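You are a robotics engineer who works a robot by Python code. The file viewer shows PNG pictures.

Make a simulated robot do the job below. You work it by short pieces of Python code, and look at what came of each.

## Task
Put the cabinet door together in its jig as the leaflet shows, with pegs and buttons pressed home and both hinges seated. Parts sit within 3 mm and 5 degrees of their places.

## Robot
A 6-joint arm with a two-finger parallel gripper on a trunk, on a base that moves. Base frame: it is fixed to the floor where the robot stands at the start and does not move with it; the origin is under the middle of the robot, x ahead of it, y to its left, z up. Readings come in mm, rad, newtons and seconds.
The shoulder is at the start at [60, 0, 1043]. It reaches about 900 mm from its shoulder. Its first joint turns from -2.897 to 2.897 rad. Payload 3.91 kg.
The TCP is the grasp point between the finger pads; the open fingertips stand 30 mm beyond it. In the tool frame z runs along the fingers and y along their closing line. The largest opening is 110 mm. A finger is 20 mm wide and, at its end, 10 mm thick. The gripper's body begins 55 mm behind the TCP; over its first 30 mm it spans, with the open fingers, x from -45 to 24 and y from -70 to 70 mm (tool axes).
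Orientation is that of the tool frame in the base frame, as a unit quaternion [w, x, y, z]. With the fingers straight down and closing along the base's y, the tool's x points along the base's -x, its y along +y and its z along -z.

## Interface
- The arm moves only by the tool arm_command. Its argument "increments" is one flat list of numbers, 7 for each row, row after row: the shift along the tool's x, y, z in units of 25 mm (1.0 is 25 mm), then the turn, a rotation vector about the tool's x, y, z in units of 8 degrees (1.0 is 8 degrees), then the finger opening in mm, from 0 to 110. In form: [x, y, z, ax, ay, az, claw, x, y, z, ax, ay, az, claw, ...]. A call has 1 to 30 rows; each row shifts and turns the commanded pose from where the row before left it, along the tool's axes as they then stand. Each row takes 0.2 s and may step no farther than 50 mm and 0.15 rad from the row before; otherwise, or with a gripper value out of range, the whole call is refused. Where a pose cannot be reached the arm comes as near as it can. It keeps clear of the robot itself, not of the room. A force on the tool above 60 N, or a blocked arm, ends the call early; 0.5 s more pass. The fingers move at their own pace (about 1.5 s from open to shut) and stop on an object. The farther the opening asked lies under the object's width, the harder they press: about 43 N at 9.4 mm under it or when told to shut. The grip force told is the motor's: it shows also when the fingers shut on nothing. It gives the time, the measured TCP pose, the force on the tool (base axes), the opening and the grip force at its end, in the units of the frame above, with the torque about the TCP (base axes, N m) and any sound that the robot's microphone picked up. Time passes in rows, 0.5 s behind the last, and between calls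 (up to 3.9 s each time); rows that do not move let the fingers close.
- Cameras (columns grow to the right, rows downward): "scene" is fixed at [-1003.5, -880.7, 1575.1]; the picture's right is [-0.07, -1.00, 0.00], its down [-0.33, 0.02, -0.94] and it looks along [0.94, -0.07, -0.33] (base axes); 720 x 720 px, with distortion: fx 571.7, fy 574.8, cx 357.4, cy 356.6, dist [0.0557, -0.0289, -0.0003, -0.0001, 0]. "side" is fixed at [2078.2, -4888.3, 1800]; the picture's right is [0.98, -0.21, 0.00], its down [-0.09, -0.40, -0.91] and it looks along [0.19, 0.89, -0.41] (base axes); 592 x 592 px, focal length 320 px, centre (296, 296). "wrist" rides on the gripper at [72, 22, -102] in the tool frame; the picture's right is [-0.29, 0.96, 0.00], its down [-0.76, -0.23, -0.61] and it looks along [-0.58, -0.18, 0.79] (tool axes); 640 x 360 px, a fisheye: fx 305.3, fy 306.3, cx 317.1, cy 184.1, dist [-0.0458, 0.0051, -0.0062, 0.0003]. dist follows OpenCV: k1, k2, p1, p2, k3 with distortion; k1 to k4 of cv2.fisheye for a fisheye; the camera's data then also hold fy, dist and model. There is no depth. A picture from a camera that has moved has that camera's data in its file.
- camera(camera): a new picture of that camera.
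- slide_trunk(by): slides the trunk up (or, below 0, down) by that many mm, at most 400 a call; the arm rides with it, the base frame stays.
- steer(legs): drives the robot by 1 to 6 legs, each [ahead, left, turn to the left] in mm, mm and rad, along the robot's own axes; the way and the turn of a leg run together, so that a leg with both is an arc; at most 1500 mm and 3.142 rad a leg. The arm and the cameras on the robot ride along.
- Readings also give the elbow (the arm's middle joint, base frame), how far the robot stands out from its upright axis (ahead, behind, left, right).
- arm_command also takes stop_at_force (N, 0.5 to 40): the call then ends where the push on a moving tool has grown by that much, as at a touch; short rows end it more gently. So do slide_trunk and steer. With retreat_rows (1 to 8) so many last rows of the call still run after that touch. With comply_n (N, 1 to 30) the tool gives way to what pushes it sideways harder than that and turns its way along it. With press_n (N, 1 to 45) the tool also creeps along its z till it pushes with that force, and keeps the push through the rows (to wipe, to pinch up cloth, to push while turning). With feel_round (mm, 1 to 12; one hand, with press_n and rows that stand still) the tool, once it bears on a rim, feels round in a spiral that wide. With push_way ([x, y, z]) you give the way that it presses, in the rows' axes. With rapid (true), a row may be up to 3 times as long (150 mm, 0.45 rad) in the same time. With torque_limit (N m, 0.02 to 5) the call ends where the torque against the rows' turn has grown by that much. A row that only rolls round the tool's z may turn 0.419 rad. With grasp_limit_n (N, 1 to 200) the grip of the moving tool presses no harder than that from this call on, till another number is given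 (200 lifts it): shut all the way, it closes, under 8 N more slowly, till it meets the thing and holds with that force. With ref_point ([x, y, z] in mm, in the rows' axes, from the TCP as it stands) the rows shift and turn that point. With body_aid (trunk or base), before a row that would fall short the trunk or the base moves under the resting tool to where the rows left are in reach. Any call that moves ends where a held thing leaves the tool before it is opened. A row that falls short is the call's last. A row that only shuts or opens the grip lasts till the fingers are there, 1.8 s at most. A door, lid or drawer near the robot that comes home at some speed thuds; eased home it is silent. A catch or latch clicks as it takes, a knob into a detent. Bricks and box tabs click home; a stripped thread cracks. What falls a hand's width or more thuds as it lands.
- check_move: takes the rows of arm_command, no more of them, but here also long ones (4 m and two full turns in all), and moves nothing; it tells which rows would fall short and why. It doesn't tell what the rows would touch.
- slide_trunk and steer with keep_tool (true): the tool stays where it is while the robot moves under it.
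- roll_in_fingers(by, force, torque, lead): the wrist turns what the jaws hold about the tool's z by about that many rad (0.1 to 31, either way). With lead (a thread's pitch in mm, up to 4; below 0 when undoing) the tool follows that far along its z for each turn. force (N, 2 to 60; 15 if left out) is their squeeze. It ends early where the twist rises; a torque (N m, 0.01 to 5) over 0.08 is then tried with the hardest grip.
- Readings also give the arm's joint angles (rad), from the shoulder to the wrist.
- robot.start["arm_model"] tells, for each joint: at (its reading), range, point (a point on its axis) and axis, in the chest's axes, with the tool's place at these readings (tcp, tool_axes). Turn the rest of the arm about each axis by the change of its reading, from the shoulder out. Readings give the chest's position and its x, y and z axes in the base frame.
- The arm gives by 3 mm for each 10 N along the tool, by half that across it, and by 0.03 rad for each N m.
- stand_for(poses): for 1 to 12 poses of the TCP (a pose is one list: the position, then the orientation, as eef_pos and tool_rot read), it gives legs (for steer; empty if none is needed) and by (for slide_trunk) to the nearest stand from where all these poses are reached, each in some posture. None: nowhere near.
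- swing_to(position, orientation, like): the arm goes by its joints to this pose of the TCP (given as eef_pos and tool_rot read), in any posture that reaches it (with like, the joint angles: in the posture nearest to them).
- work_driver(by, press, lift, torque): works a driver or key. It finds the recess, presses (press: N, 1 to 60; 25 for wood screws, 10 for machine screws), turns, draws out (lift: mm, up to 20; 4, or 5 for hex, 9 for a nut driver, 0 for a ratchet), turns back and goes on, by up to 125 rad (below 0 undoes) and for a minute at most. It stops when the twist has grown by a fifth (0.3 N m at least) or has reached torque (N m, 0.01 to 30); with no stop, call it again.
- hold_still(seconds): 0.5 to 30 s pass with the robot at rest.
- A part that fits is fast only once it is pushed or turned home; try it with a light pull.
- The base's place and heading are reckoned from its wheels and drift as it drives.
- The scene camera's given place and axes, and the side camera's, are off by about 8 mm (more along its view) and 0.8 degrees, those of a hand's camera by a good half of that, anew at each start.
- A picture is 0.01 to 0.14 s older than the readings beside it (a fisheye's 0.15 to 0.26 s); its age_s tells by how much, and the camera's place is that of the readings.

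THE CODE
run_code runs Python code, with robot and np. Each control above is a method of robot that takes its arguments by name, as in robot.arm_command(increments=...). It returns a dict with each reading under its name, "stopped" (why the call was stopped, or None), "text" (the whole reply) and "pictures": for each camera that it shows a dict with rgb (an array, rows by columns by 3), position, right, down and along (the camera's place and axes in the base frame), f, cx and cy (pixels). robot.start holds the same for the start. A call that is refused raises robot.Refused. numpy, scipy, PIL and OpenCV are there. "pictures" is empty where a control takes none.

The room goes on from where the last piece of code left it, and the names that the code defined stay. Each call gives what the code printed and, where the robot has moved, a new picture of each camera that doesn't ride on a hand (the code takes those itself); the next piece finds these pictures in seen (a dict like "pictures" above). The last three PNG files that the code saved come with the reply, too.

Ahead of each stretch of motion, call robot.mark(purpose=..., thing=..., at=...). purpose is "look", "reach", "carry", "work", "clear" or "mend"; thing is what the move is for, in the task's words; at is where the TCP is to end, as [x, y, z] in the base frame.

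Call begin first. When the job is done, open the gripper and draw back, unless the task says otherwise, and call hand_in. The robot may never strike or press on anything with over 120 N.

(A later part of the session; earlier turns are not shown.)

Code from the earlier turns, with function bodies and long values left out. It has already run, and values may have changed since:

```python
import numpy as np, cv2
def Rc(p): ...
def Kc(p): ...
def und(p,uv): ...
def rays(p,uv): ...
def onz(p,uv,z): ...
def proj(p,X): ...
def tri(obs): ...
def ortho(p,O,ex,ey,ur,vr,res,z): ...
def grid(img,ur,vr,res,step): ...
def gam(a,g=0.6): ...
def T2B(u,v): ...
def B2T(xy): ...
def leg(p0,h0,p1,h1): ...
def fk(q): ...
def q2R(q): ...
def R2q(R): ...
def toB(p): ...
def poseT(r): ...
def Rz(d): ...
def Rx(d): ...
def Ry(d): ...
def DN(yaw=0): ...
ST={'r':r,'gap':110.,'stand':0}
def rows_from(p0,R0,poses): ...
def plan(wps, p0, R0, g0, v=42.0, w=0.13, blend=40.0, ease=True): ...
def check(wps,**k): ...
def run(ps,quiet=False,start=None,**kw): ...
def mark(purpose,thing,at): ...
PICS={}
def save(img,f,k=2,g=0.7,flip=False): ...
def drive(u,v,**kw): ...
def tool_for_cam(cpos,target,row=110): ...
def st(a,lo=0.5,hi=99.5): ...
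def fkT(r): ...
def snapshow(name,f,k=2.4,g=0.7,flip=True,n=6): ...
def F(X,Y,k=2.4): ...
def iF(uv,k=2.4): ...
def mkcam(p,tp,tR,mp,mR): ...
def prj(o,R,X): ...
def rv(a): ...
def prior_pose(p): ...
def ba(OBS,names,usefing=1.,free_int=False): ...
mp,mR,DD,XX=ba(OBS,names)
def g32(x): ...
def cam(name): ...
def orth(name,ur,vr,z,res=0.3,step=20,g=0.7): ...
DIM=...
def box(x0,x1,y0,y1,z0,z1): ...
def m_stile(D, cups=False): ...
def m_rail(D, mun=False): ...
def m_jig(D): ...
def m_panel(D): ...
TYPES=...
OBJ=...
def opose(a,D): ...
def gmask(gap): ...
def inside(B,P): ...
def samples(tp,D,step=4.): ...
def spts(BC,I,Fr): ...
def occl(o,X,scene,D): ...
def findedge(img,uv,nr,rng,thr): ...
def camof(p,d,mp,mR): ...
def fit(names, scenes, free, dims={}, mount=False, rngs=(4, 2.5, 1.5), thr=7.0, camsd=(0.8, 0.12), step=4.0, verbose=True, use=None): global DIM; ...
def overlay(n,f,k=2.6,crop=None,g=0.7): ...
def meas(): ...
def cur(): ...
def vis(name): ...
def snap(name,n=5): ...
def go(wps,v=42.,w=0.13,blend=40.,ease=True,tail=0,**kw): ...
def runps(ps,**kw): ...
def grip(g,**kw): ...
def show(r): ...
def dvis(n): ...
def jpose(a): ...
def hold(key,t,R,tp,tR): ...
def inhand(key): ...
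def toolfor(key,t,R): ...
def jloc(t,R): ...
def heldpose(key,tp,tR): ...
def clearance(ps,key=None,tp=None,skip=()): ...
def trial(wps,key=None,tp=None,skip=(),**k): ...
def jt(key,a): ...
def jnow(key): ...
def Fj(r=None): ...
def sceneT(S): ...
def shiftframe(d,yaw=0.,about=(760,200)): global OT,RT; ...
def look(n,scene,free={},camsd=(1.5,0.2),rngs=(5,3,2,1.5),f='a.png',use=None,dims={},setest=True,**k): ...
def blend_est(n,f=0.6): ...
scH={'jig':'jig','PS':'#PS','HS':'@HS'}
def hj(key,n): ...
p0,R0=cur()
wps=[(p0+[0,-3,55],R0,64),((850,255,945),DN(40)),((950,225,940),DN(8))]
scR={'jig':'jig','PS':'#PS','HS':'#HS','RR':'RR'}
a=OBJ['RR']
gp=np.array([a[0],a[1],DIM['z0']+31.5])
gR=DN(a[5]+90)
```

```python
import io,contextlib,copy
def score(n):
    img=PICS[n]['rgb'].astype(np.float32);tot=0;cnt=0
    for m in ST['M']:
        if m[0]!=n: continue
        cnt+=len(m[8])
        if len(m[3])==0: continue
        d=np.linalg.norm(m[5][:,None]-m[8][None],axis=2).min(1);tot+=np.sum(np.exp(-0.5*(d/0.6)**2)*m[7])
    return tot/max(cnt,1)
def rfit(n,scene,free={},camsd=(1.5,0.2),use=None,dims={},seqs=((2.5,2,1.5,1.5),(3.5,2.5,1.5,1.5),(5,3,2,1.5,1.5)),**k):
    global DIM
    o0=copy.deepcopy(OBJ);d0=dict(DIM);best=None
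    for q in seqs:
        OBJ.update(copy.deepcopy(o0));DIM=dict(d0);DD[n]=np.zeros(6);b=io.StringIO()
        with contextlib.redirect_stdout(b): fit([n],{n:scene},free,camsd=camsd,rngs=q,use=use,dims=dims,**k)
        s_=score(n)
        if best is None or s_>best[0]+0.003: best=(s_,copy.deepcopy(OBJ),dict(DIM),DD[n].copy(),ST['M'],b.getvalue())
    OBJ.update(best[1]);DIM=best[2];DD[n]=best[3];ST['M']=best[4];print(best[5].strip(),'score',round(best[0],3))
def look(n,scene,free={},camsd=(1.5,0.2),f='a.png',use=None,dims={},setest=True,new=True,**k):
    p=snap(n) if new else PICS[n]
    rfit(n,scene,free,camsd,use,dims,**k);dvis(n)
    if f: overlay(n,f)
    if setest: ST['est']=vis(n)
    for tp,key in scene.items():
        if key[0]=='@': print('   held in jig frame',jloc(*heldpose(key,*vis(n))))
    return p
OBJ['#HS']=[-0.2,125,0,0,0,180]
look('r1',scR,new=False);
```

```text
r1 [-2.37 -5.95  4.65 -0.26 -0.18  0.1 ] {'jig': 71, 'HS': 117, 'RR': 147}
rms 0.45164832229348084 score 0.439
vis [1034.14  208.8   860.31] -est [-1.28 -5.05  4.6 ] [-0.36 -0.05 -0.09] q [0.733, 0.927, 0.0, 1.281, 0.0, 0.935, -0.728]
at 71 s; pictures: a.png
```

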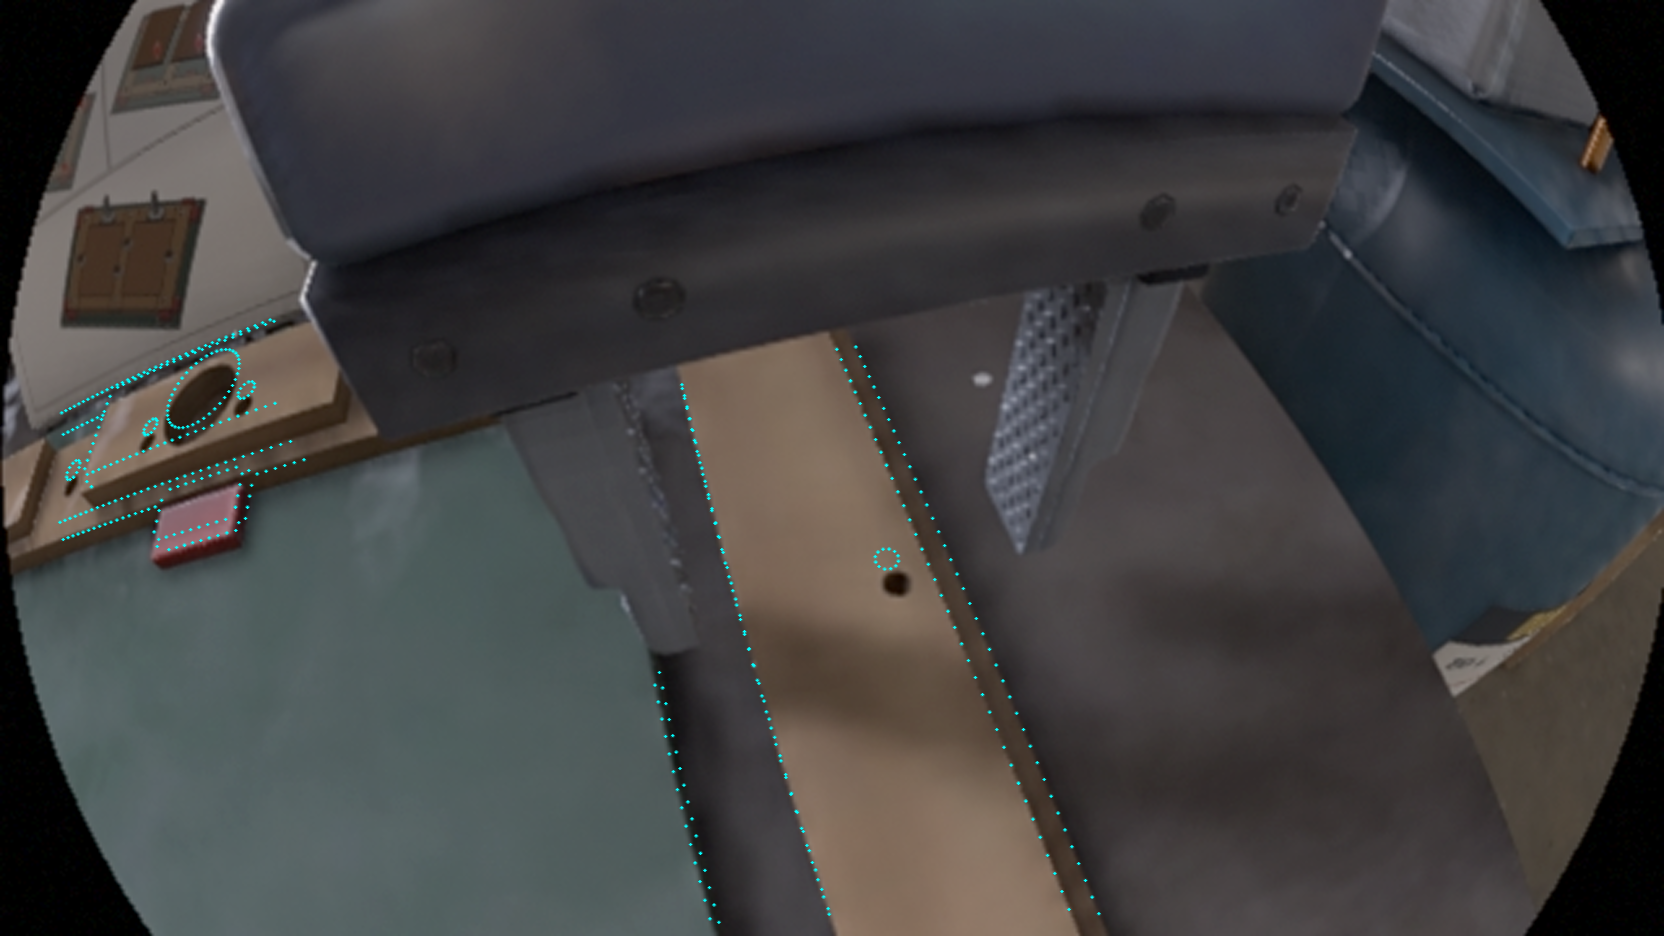

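```python
e=PICS['r1']['est'];ST['est']=e
look('r1b',scR);print(np.abs(PICS['r1b']['rgb'].astype(float)-PICS['r1']['rgb']).mean(),PICS['r1b']['pos0']-PICS['r1']['pos0'],ST['r']['t'])
```

```text
r1b [-2.39 -5.71  4.63 -0.26 -0.21  0.11] {'jig': 73, 'HS': 118, 'RR': 149}
rms 0.45350295475692864 score 0.443
vis [1034.11  209.04  860.29] -est [-1.3  -4.81  4.58] [-0.36 -0.07 -0.09] q [0.733, 0.927, 0.0, 1.281, 0.0, 0.935, -0.728]
1.3989699074074073 [0. 0. 0.] 70.9
at 71 s; pictures: a.png
```

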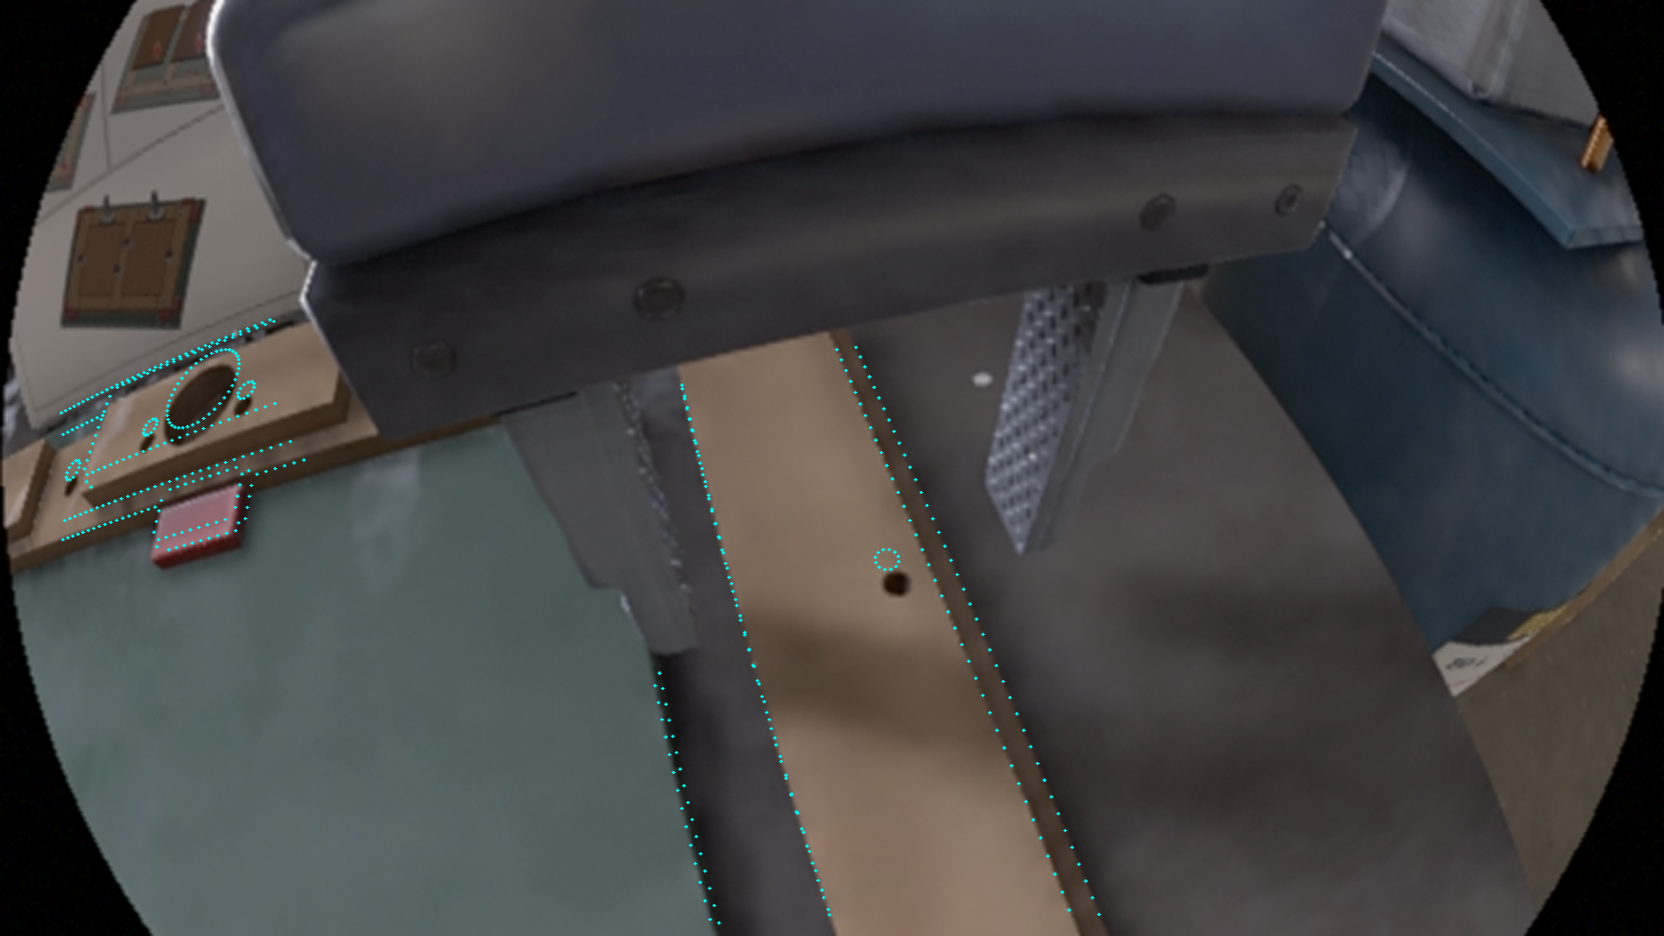

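```python
DD['r1b']=np.zeros(6)
fit(['r1b'],{'r1b':scR},{},camsd=(1.5,0.2),rngs=(1.0,));overlay('r1b','a.png');print(score('r1b'))
p=PICS['r1b'];print(p['prior'][0],p['tp'],fkT(ST['r'])[0],p['age_s'])
```

```text
r1b [-0.43 -0.13 -0.29 -0.06 -0.05  0.06] {'jig': 42, 'HS': 40, 'RR': 42}
rms 0.2649575867145379
0.09782625441849399
[1036.5   214.75  855.66] [1036.55  214.17  855.2 ] [1035.87  214.56  855.59] 0.223
at 71 s; pictures: a.png
```

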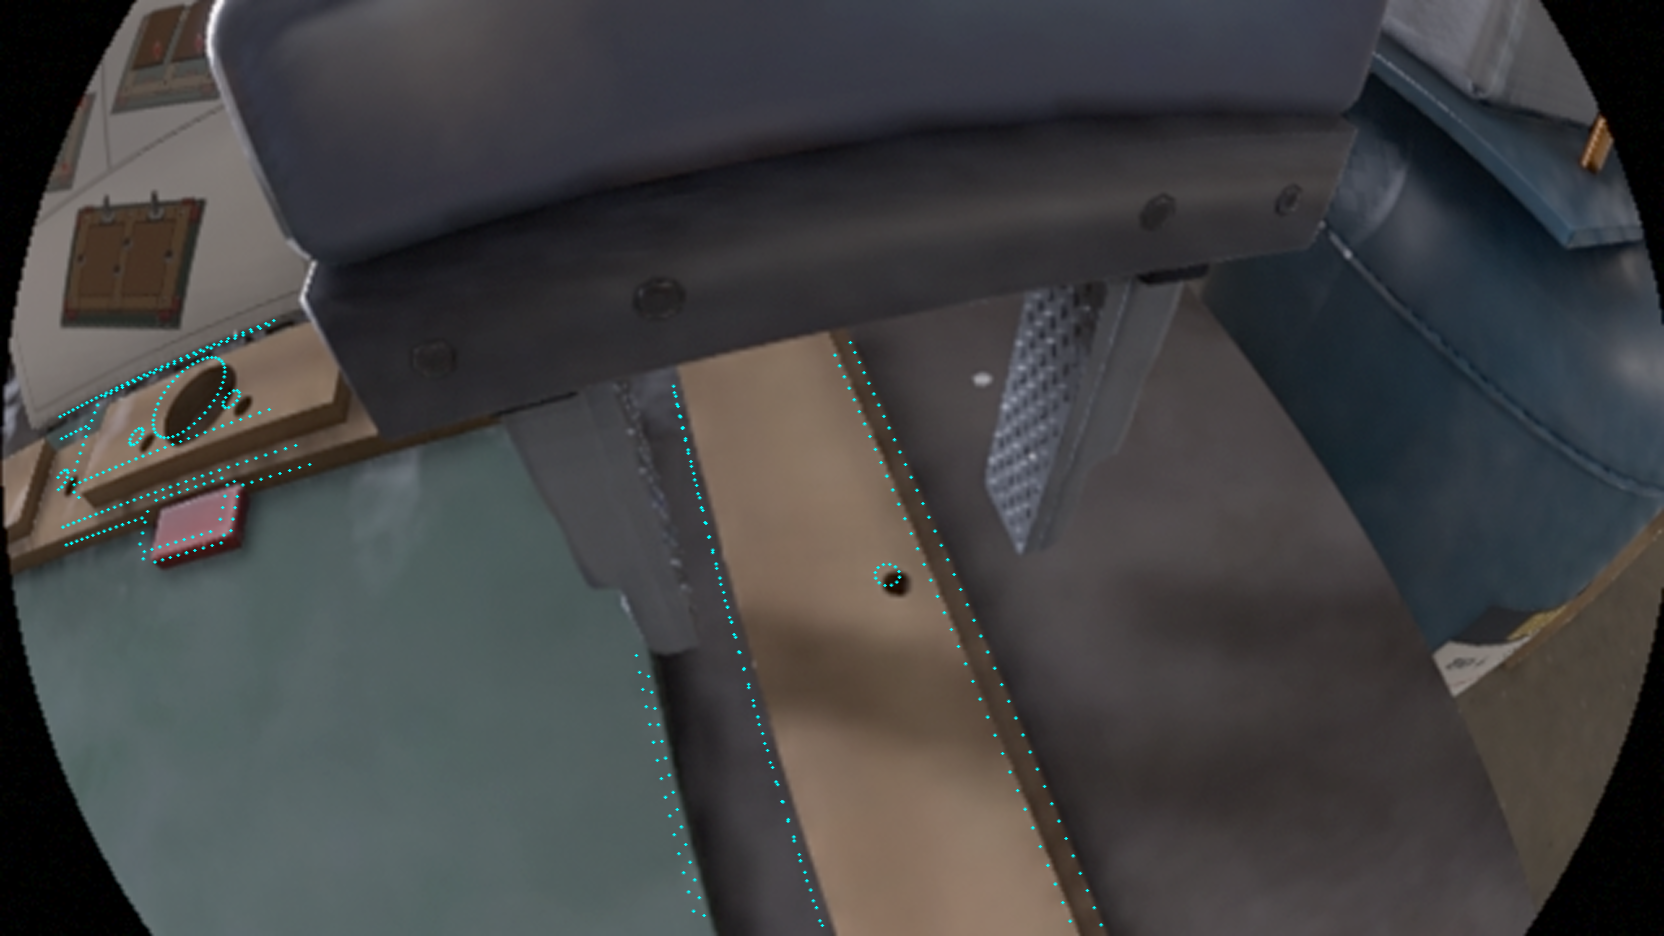

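```python
def settle(t=0.5):
    r=robot.hold_still(seconds=t);ST['r']=r;return r
ST['est']=e
settle();look('r1c',scR);
```

```text
r1c [-0.73  0.07  0.17 -0.09 -0.03 -0.13] {'jig': 92, 'HS': 194, 'RR': 151}
rms 0.2737702253012602 score 0.715
vis [1035.54  214.81  856.28] -est [0.12 0.97 0.56] [-0.15 -0.   -0.31] q [0.731, 0.925, 0.0, 1.283, 0.0, 0.935, -0.728]
at 71 s; pictures: scene, side, a.png
```

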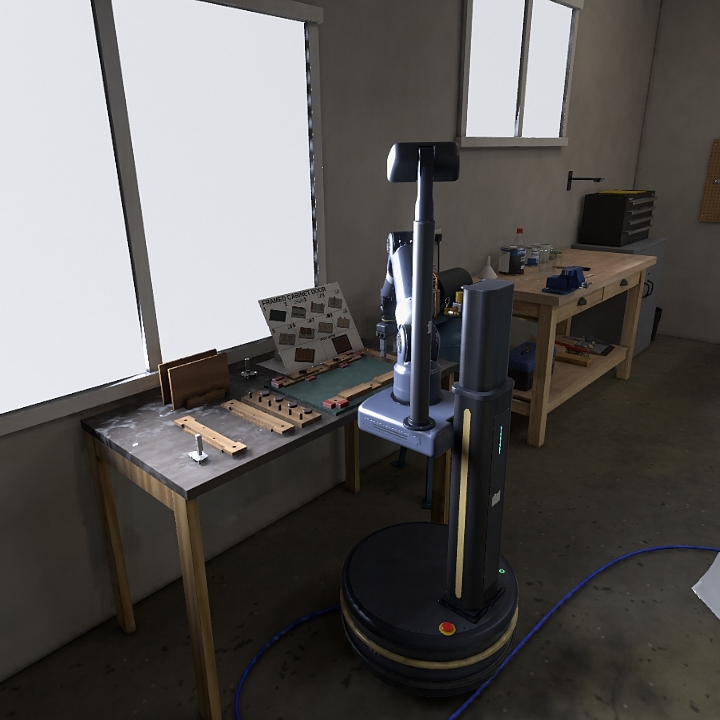

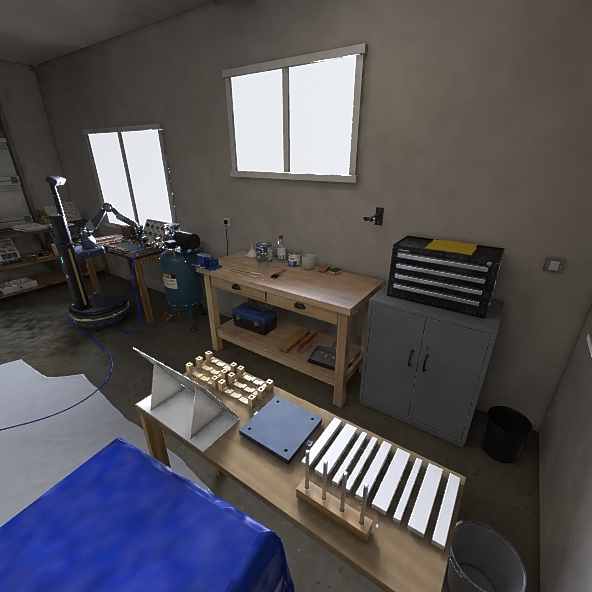

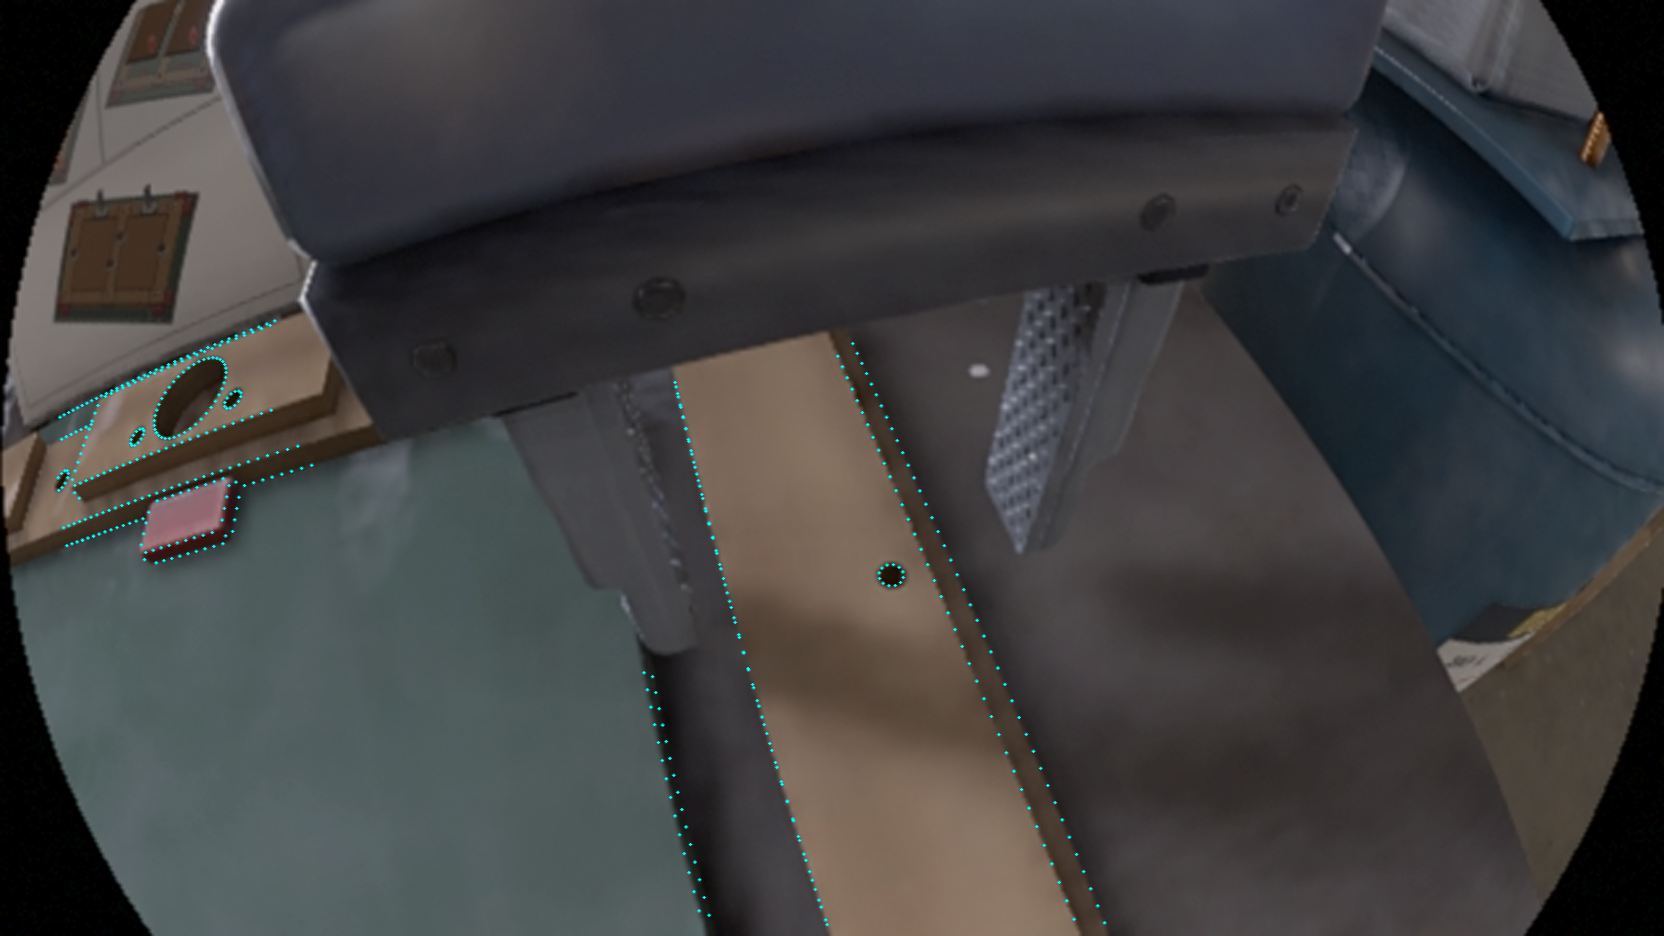

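```python
_look=look
def look(n,scene,*a,wait=True,**k):
    if wait and k.get('new',True): settle()
    return _look(n,scene,*a,**k)
blend_est('r1c')
go([(gp,gR,64)],v=10)
grip(0)
hold('@RR',*opose(OBJ['RR'],DIM),*cur())
look('r2',{'jig':'jig','HS':'#HS','RR':'@RR'},{'@RR':(1.5,1,1.5,0.3,0.3,0.3)},wait=False)
print(heldpose('@RR',*vis('r2'))[0],opose(OBJ['RR'],DIM)[0])
TRUE=dict(DIM);TRUE.update(W=50.,T=18.,H=9.,N=51.,sh=50.5,cx_=0.5,cy_=0.5,ci=0.5)
def lpose(a): return np.array(a[:3],float),Rz(a[5])@rv([a[3],a[4],0])
_SP={}
def dense(tp):
    if tp not in _SP:
        I,Fr,_=samples(tp,TRUE,1.);B=TYPES[tp](TRUE);P=spts(B,I[I>=0],Fr[I>=0]);c=[[b[i],b[j],b[k]] for b in B[0] for i in(0,3) for j in(1,4) for k in(2,5)]
        _SP[tp]=(np.r_[P,c],np.array(B[0])+[.01,.01,.01,-.01,-.01,-.01])
    return _SP[tp]
def hits(tp,a,static):
    t,R=lpose(a);P,B=dense(tp);X=t+P@R.T
    for k,b in static.items():
        t2,R2=lpose(b);P2,B2=dense(k)
        if inside(B2,(X-t2)@R2).any() or inside(B,((t2+P2@R2.T)-t)@R).any(): return k
    return None
def room(tp,a,static,mx=6):
    if hits(tp,a,static): return 'HIT '+hits(tp,a,static)
    o={}
    for nm,i,s_ in(('+x',0,1),('-x',0,-1),('+y',1,1),('-y',1,-1),('dn',2,-1)):
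        d=0
        while d<mx:
            b=list(a);b[i]+=s_*(d+0.25)
            if hits(tp,b,static): break
            d+=0.25
        o[nm]=d
    return o
stat={'jig':[0]*6,'PS':[0,-125,0,0,0,0],'HS':[0,125,0,0,0,180]}
# local +x of the rail points to the front; +y to the inside
for a in([-178,-3,10.5,-6,-2.5,-90],[-178,-3,12,-6,-2.5,-90],[-178,-3,14,-6,-2.5,-90],[-175.5,0,12,-6,-2.5,-90],[-176.5,0.2,8,-6,0,-90.4],[-175.5,0.2,7,-6,0,-90],[-175,0.2,5,-3,0,-90]):
    print(a,room('RR',a,stat))
```

```text
t 72.5 TCP [1036.12  214.17  829.9 ] eul [ 0.   0.  -0.3] F [0.2  1.06 1.4 ] Tq [ 0.04 -0.06  0.  ] gap 64.6 0.1 stop None
   meas-target [0.71 0.32 0.18] [ 0.   -0.   -0.17] rows 4
t 73.5 TCP [1036.2   213.67  829.9 ] eul [-0.15 -0.06  0.17] F [0.56 0.29 1.9 ] Tq [-0.25  0.    0.02] gap 49.7 42.7 stop None
   >> mean force: [-0.23, -0.11, 2.15]
   meas-target [ 0.78 -0.17  0.18] [-0.15 -0.06  0.3 ] rows 1
@RR [ 0.04 -0.44 31.62 -0.04  0.08 -0.12] sd [0.34 0.13 0.36 0.25 0.27 0.13]
r2 [-0.79  0.34 -0.55 -0.08  0.   -0.02] {'jig': 55, 'HS': 146, 'RR': 82}
rms 0.275835283339042 score 0.68
vis [1035.83  214.3   829.16] -est [ 0.41  0.46 -0.55] [-0.22 -0.    0.26] q [0.733, 0.974, 0.0, 1.286, 0.0, 0.881, -0.737]
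   held in jig frame [277.44  20.91 -11.93  -0.03  -0.14 -89.02]
[1036.27  214.14  797.54] [1035.42  213.84  798.22]
[-178, -3, 10.5, -6, -2.5, -90] HIT jig
[-178, -3, 12, -6, -2.5, -90] {'+x': 2.25, '-x': 6.0, '+y': 3.0, '-y': 6.0, 'dn': 0.75}
[-178, -3, 14, -6, -2.5, -90] {'+x': 2.5, '-x': 6.0, '+y': 3.0, '-y': 6.0, 'dn': 2.75}
[-175.5, 0, 12, -6, -2.5, -90] HIT HS
[-176.5, 0.2, 8, -6, 0, -90.4] HIT HS
[-175.5, 0.2, 7, -6, 0, -90] HIT PS
[-175, 0.2, 5, -3, 0, -90] HIT PS
at 74 s; pictures: scene, side, a.png
```

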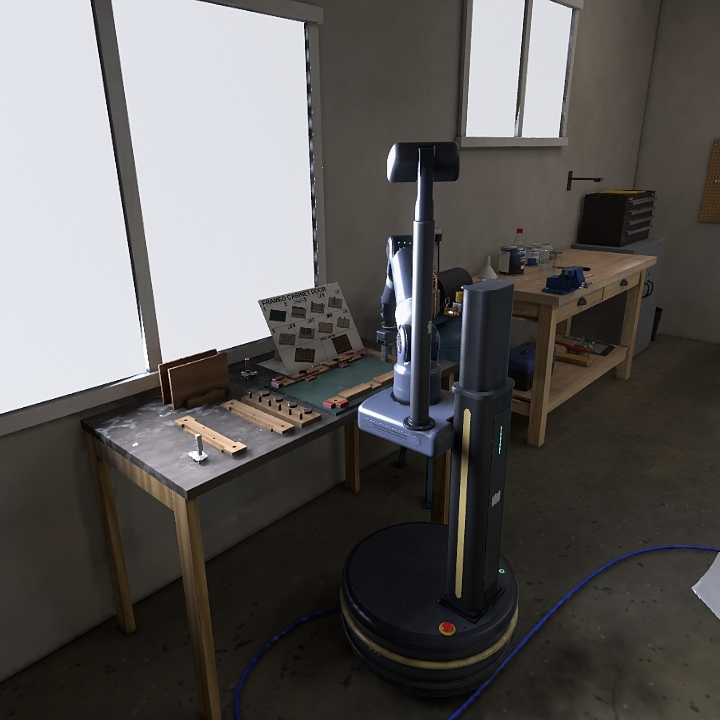

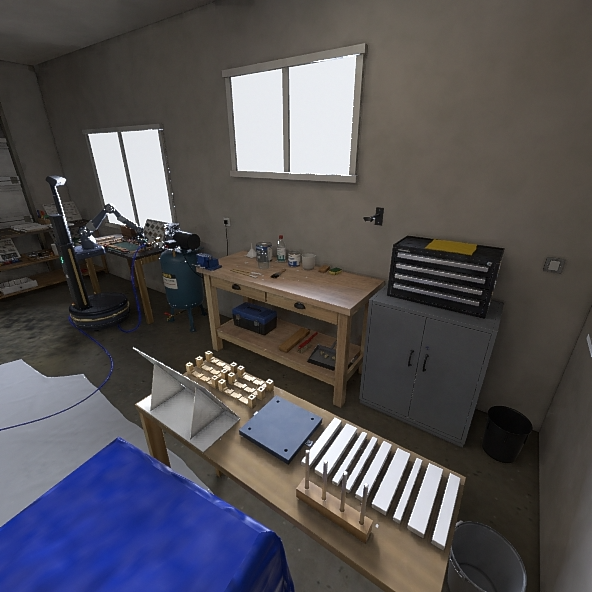

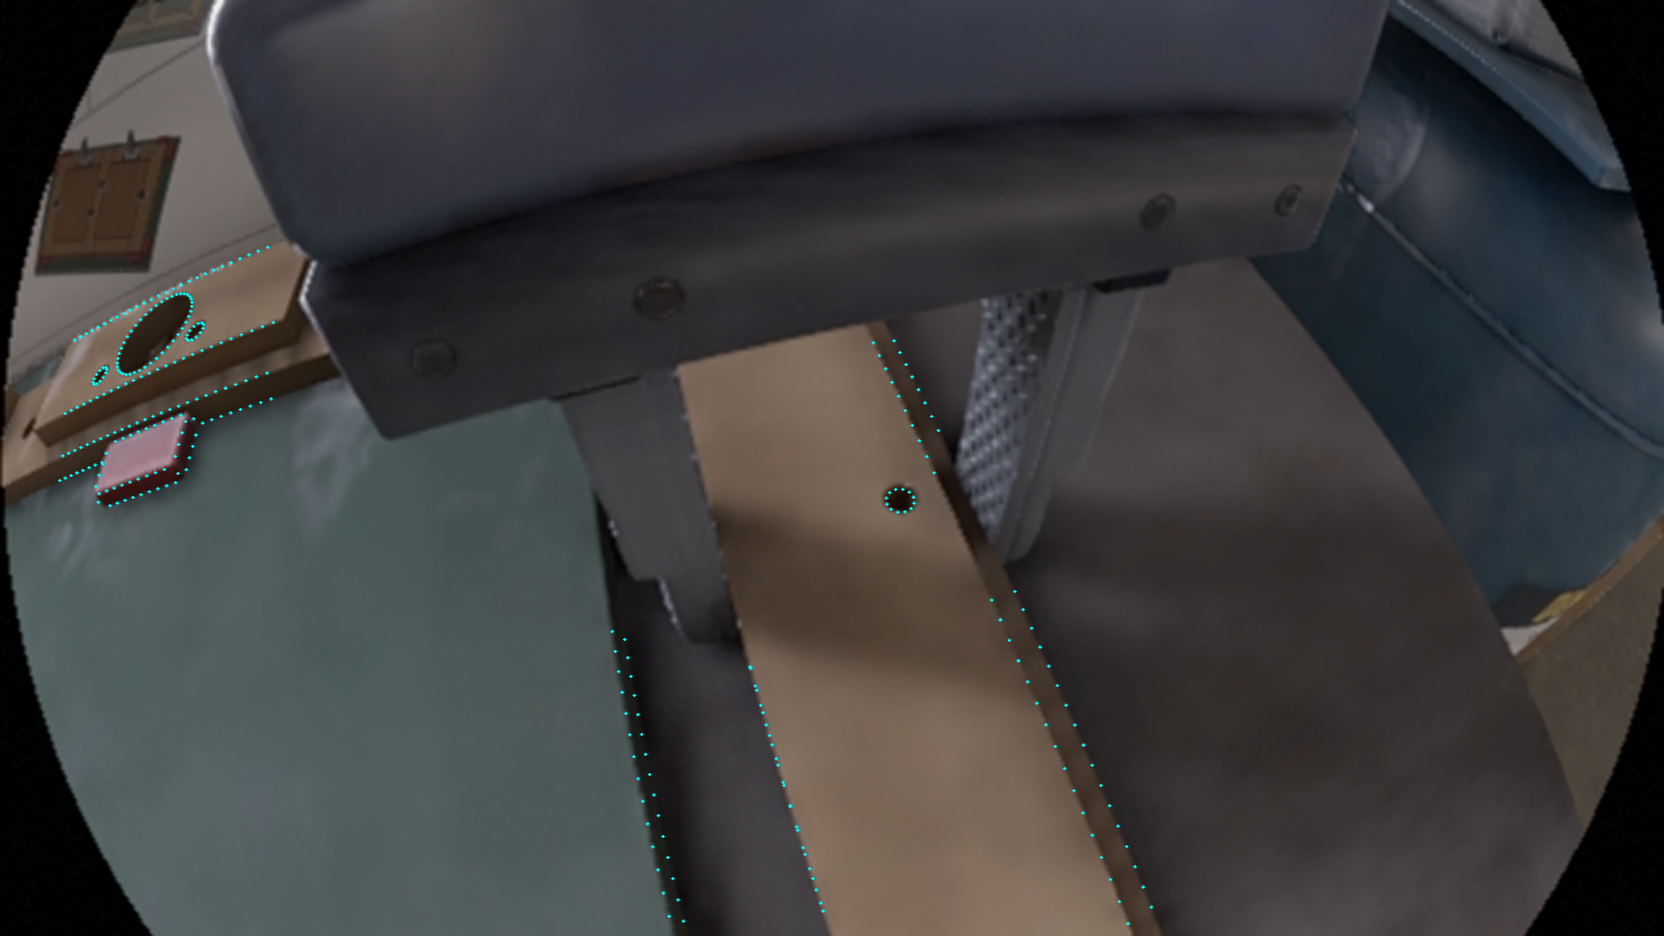

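```python
p0,R0=cur()
ht,hR=jt('@RR',[-178.5,-3.5,28,-6,-2.5,-90])
wps=[(p0+[-3,-2,72],R0),(ht+[50,0,32],hR),(ht,hR)];trial(wps,'@RR','RR',v=40,w=0.11)
mark('carry','the first rail',ht-[0,0,28])
go(wps,v=40,w=0.11)
scA={'jig':'jig','PS':'#PS','HS':'#HS','RR':'@RR'}
look('r3',scA,{'@RR':(0.5,0.5,0.5,0.5,0.5,0.3)})
```

```text
clearance {'panels': (151, 13), 'hingeA': (387, 13), 'hingeB': (122, 13), 'pegs': (62, 13), 'chest': (97, 13), 'armbase': (142, 12), 'leaflet': (35, 0)}
14 every row is in reach
t 77.2 TCP [582.02 199.53 870.8 ] eul [-2.58  5.95 -1.11] F [ 0.06  0.78 -2.  ] Tq [ 0.01 -0.02 -0.01] gap 49.7 43.1 stop None
   meas-target [-0.84  0.75  1.86] [-0.   -0.01 -0.14] rows 14
@RR [ 0.01 -0.46 31.63 -0.04  0.05 -0.11] sd [0.29 0.13 0.32 0.34 0.36 0.14]
r3 [-0.79  0.98 -1.93  0.01  0.04 -0.17] {'jig': 125, 'PS': 31, 'HS': 109, 'RR': 71}
rms 0.2653835148279205 score 0.443
vis [581.33 201.54 869.19] -est [-1.52  2.75  0.25] [-0.09  0.08 -0.21] q [-0.206, 0.656, 0.0, 1.784, 0.169, 0.73, 0.093]
   held in jig frame [-180.1    -0.8    28.25   -6.09   -2.61  -90.06]
at 78 s; pictures: scene, side, a.png
```

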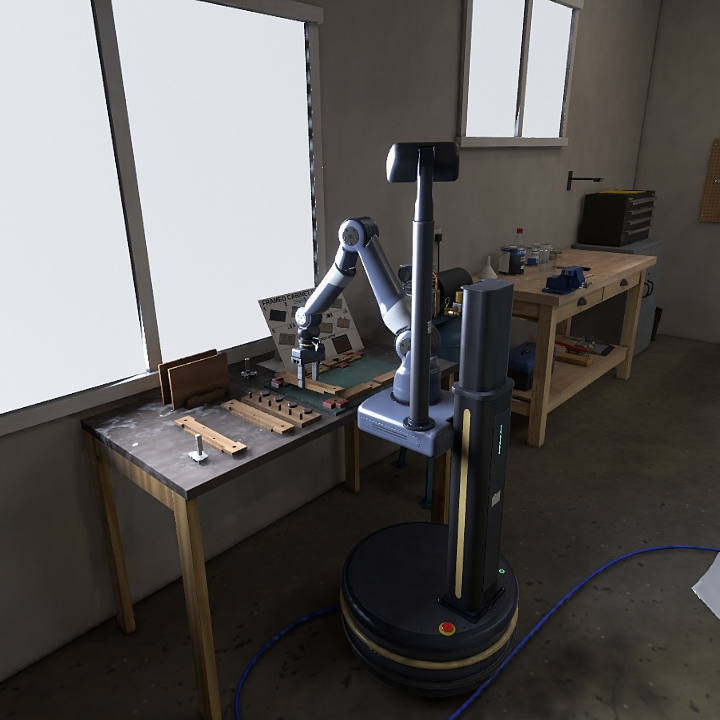

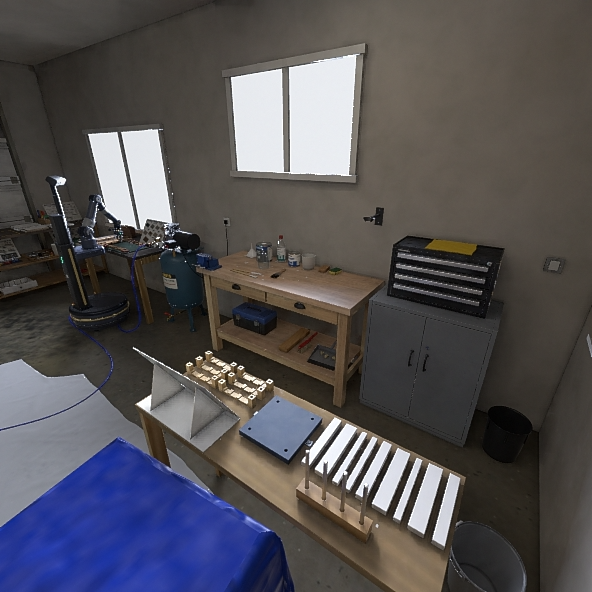

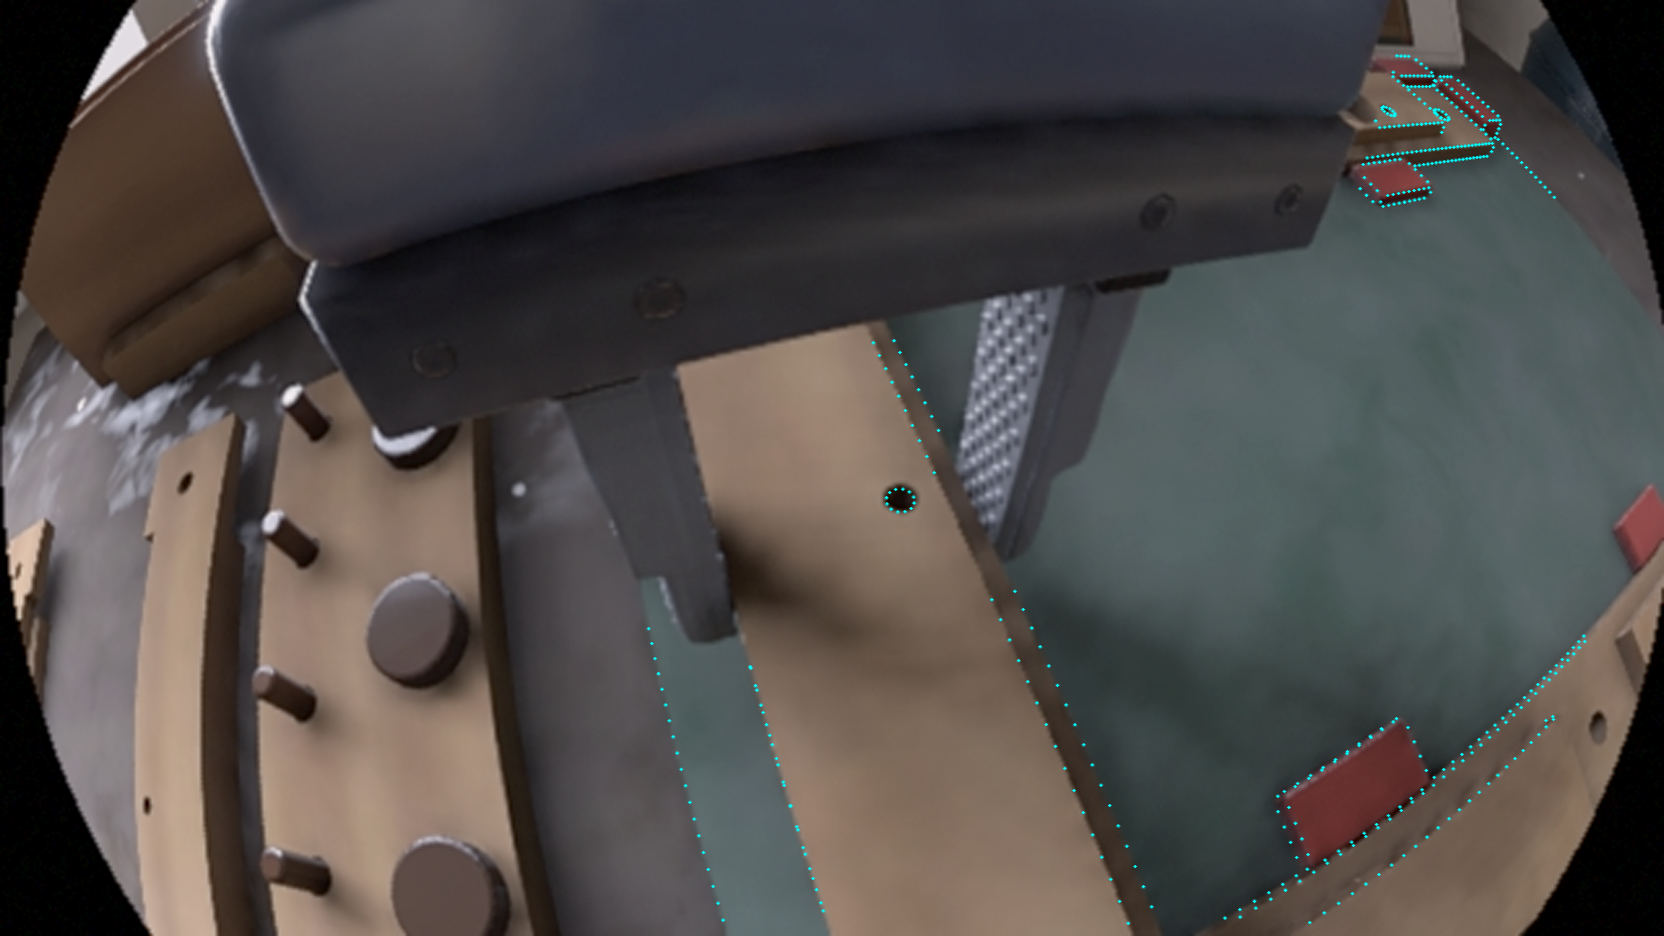

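```python
blend_est('r3',0.7)
go([jt('@RR',[-179,-3.5,13,-6,-2.5,-90])],v=6,stop_at_force=5)
if not ST['r']['stopped']:
    go([jt('@RR',[-179,3.5,13,-6,-2.5,-90])],v=1.3,ease=False,stop_at_force=3)
look('r4',scA,{'@RR':(0.5,0.5,0.5,0.5,0.5,0.3)},wait=False)
```

```text
t 78.9 TCP [584.87 197.44 853.4 ] eul [-2.68  6.   -0.97] F [-0.71  0.13 -1.6 ] Tq [-0.02 -0.02  0.  ] gap 49.7 42.8 stop None
   meas-target [ 2.54 -1.31 -0.55] [-0.13  0.04  0.02] rows 4
t 80.3 TCP [583.36 199.48 853.6 ] eul [-2.68  6.   -0.97] F [-0.08  0.64 -1.3 ] Tq [ 0.01  0.01 -0.02] gap 49.7 43.3 stop stopped in row 4: the force on the tool changed by as much as was asked; the commanded pose now lies on the row's line, as far along as the tool got
   >> stopped in row 4: the force on the tool changed by as much as was asked; the commanded pose now lies on the row's line, as far along as the tool got
   meas-target [ 0.92 -6.28 -0.35] [-0.13  0.04  0.02] rows 6
@RR [ 0.   -0.47 31.63 -0.06  0.07 -0.12] sd [0.28 0.13 0.32 0.34 0.36 0.14]
r4 [-1.14  2.23 -0.63  0.    0.03 -0.14] {'jig': 123, 'PS': 32, 'HS': 111, 'RR': 74}
rms 0.2716012775082165 score 0.468
vis [582.59 201.89 853.21] -est [-0.77  2.41 -0.39] [ 0.04  0.02 -0.19] q [-0.202, 0.695, 0.0, 1.785, 0.178, 0.689, 0.079]
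   held in jig frame [-178.82   -0.4    12.26   -6.08   -2.56  -90.05]
at 80 s; pictures: scene, side, a.png
```

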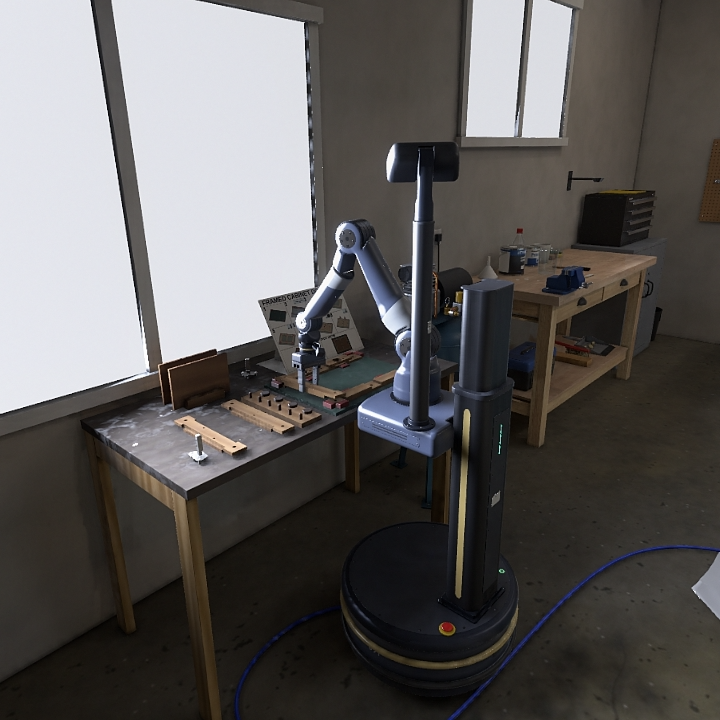

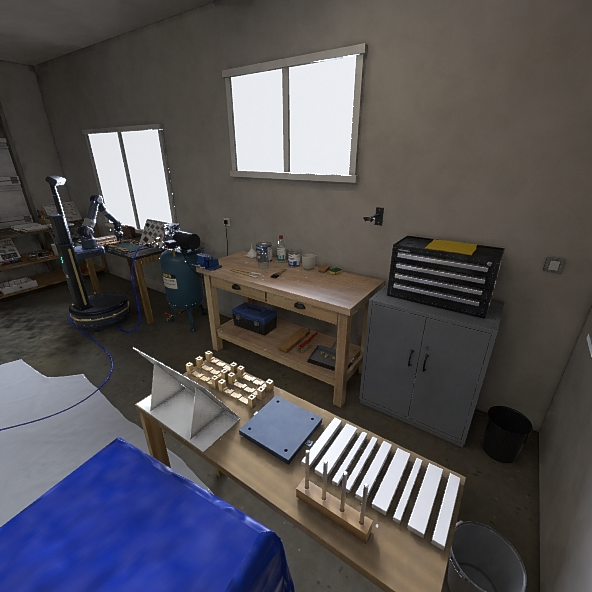

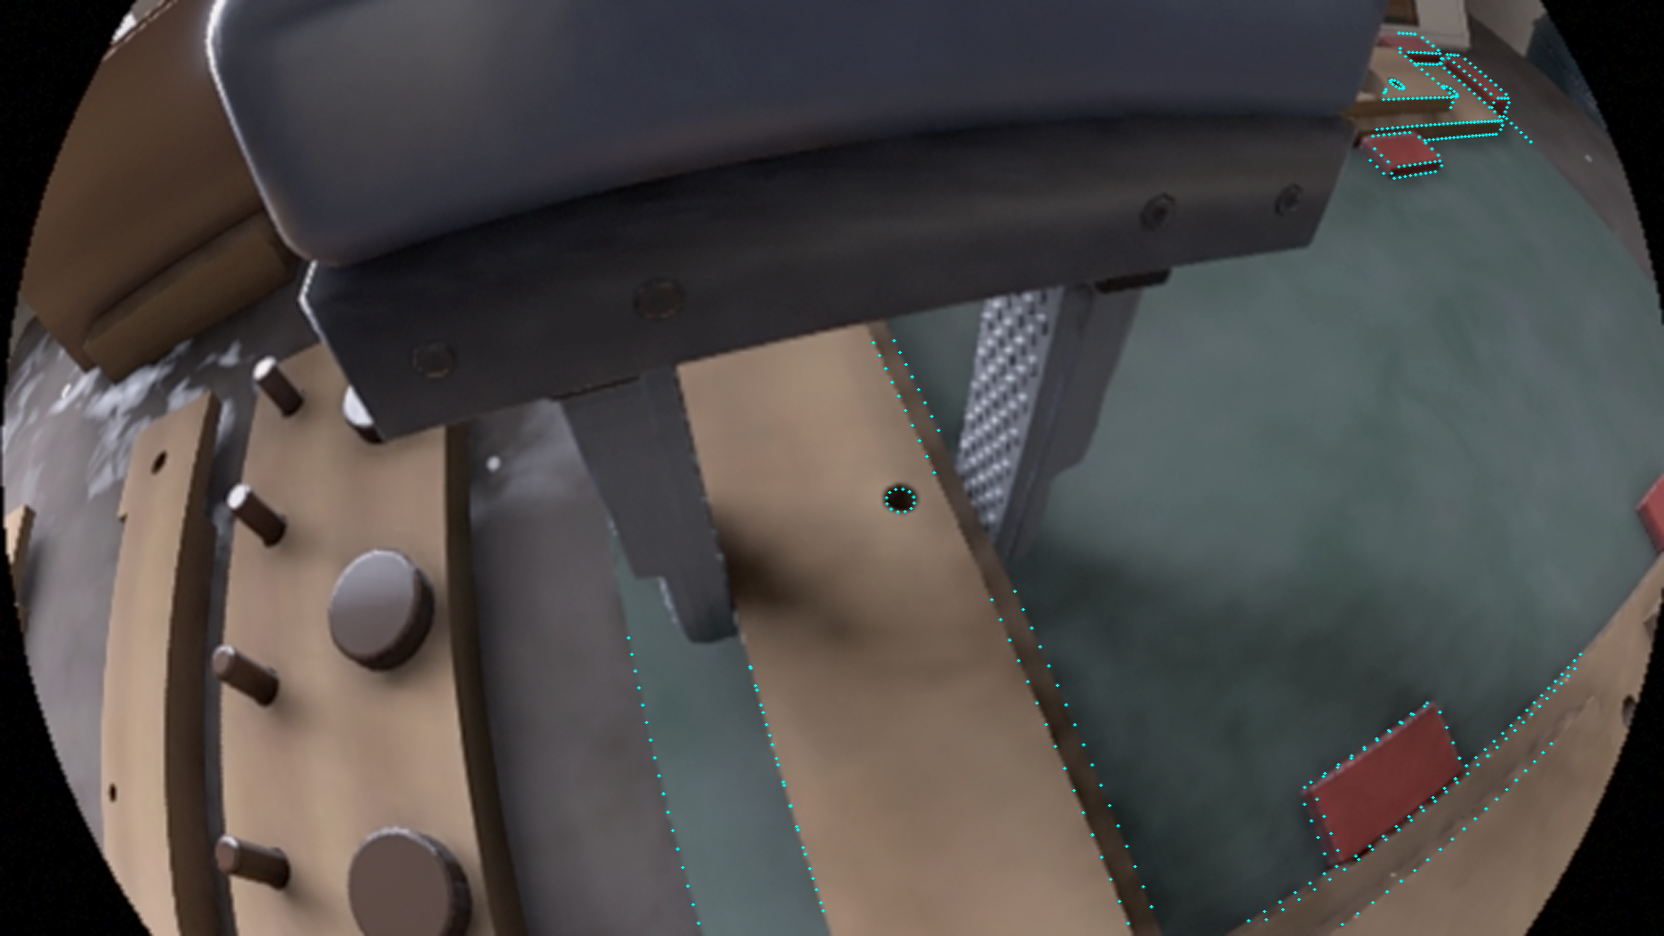

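```python
go([jt('@RR',[-178.5,0.7,7.5,-6,0,-90])],v=2.0,w=0.009,ease=False,stop_at_force=7)
if not ST['r']['stopped']:
    go([jt('@RR',[-172,0.2,7.5,-6,0,-90])],v=1.3,ease=False,stop_at_force=5)
look('r5',scA,{'@RR':(0.5,0.5,0.5,0.5,0.5,0.3)},wait=False)
```

```text
t 81.5 TCP [583.56 200.12 848.9 ] eul [-0.17  5.75 -0.73] F [ 0.45 -2.12 -0.9 ] Tq [-0.04 -0.02  0.01] gap 49.7 43.2 stop None
   meas-target [ 0.7  -1.46  0.42] [-0.11 -0.19  0.12] rows 5
t 83.0 TCP [586.6  200.22 849.4 ] eul [-0.28  5.79 -0.74] F [-1.13 -0.44 -1.8 ] Tq [-0.04  0.03 -0.02] gap 49.7 43.1 stop stopped in row 5: the force on the tool changed by as much as was asked; the commanded pose now lies on the row's line, as far along as the tool got
   >> stopped in row 5: the force on the tool changed by as much as was asked; the commanded pose now lies on the row's line, as far along as the tool got
   meas-target [-2.75 -0.74  0.92] [-0.22 -0.15  0.12] rows 6
@RR [ 0.01 -0.47 31.63 -0.04  0.08 -0.12] sd [0.29 0.13 0.32 0.33 0.36 0.14]
r5 [-1.01  1.64 -0.99 -0.04  0.08 -0.09] {'jig': 138, 'PS': 30, 'HS': 105, 'RR': 73}
rms 0.2697513832932107 score 0.517
vis [585.49 201.21 849.06] -est [-1.11  0.99 -0.34] [-0.02  0.04 -0.09] q [-0.202, 0.691, 0.0, 1.817, 0.173, 0.621, 0.075]
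   held in jig frame [-175.8     0.25    8.07   -5.86   -0.23  -89.97]
at 83 s; pictures: scene, side, a.png
```

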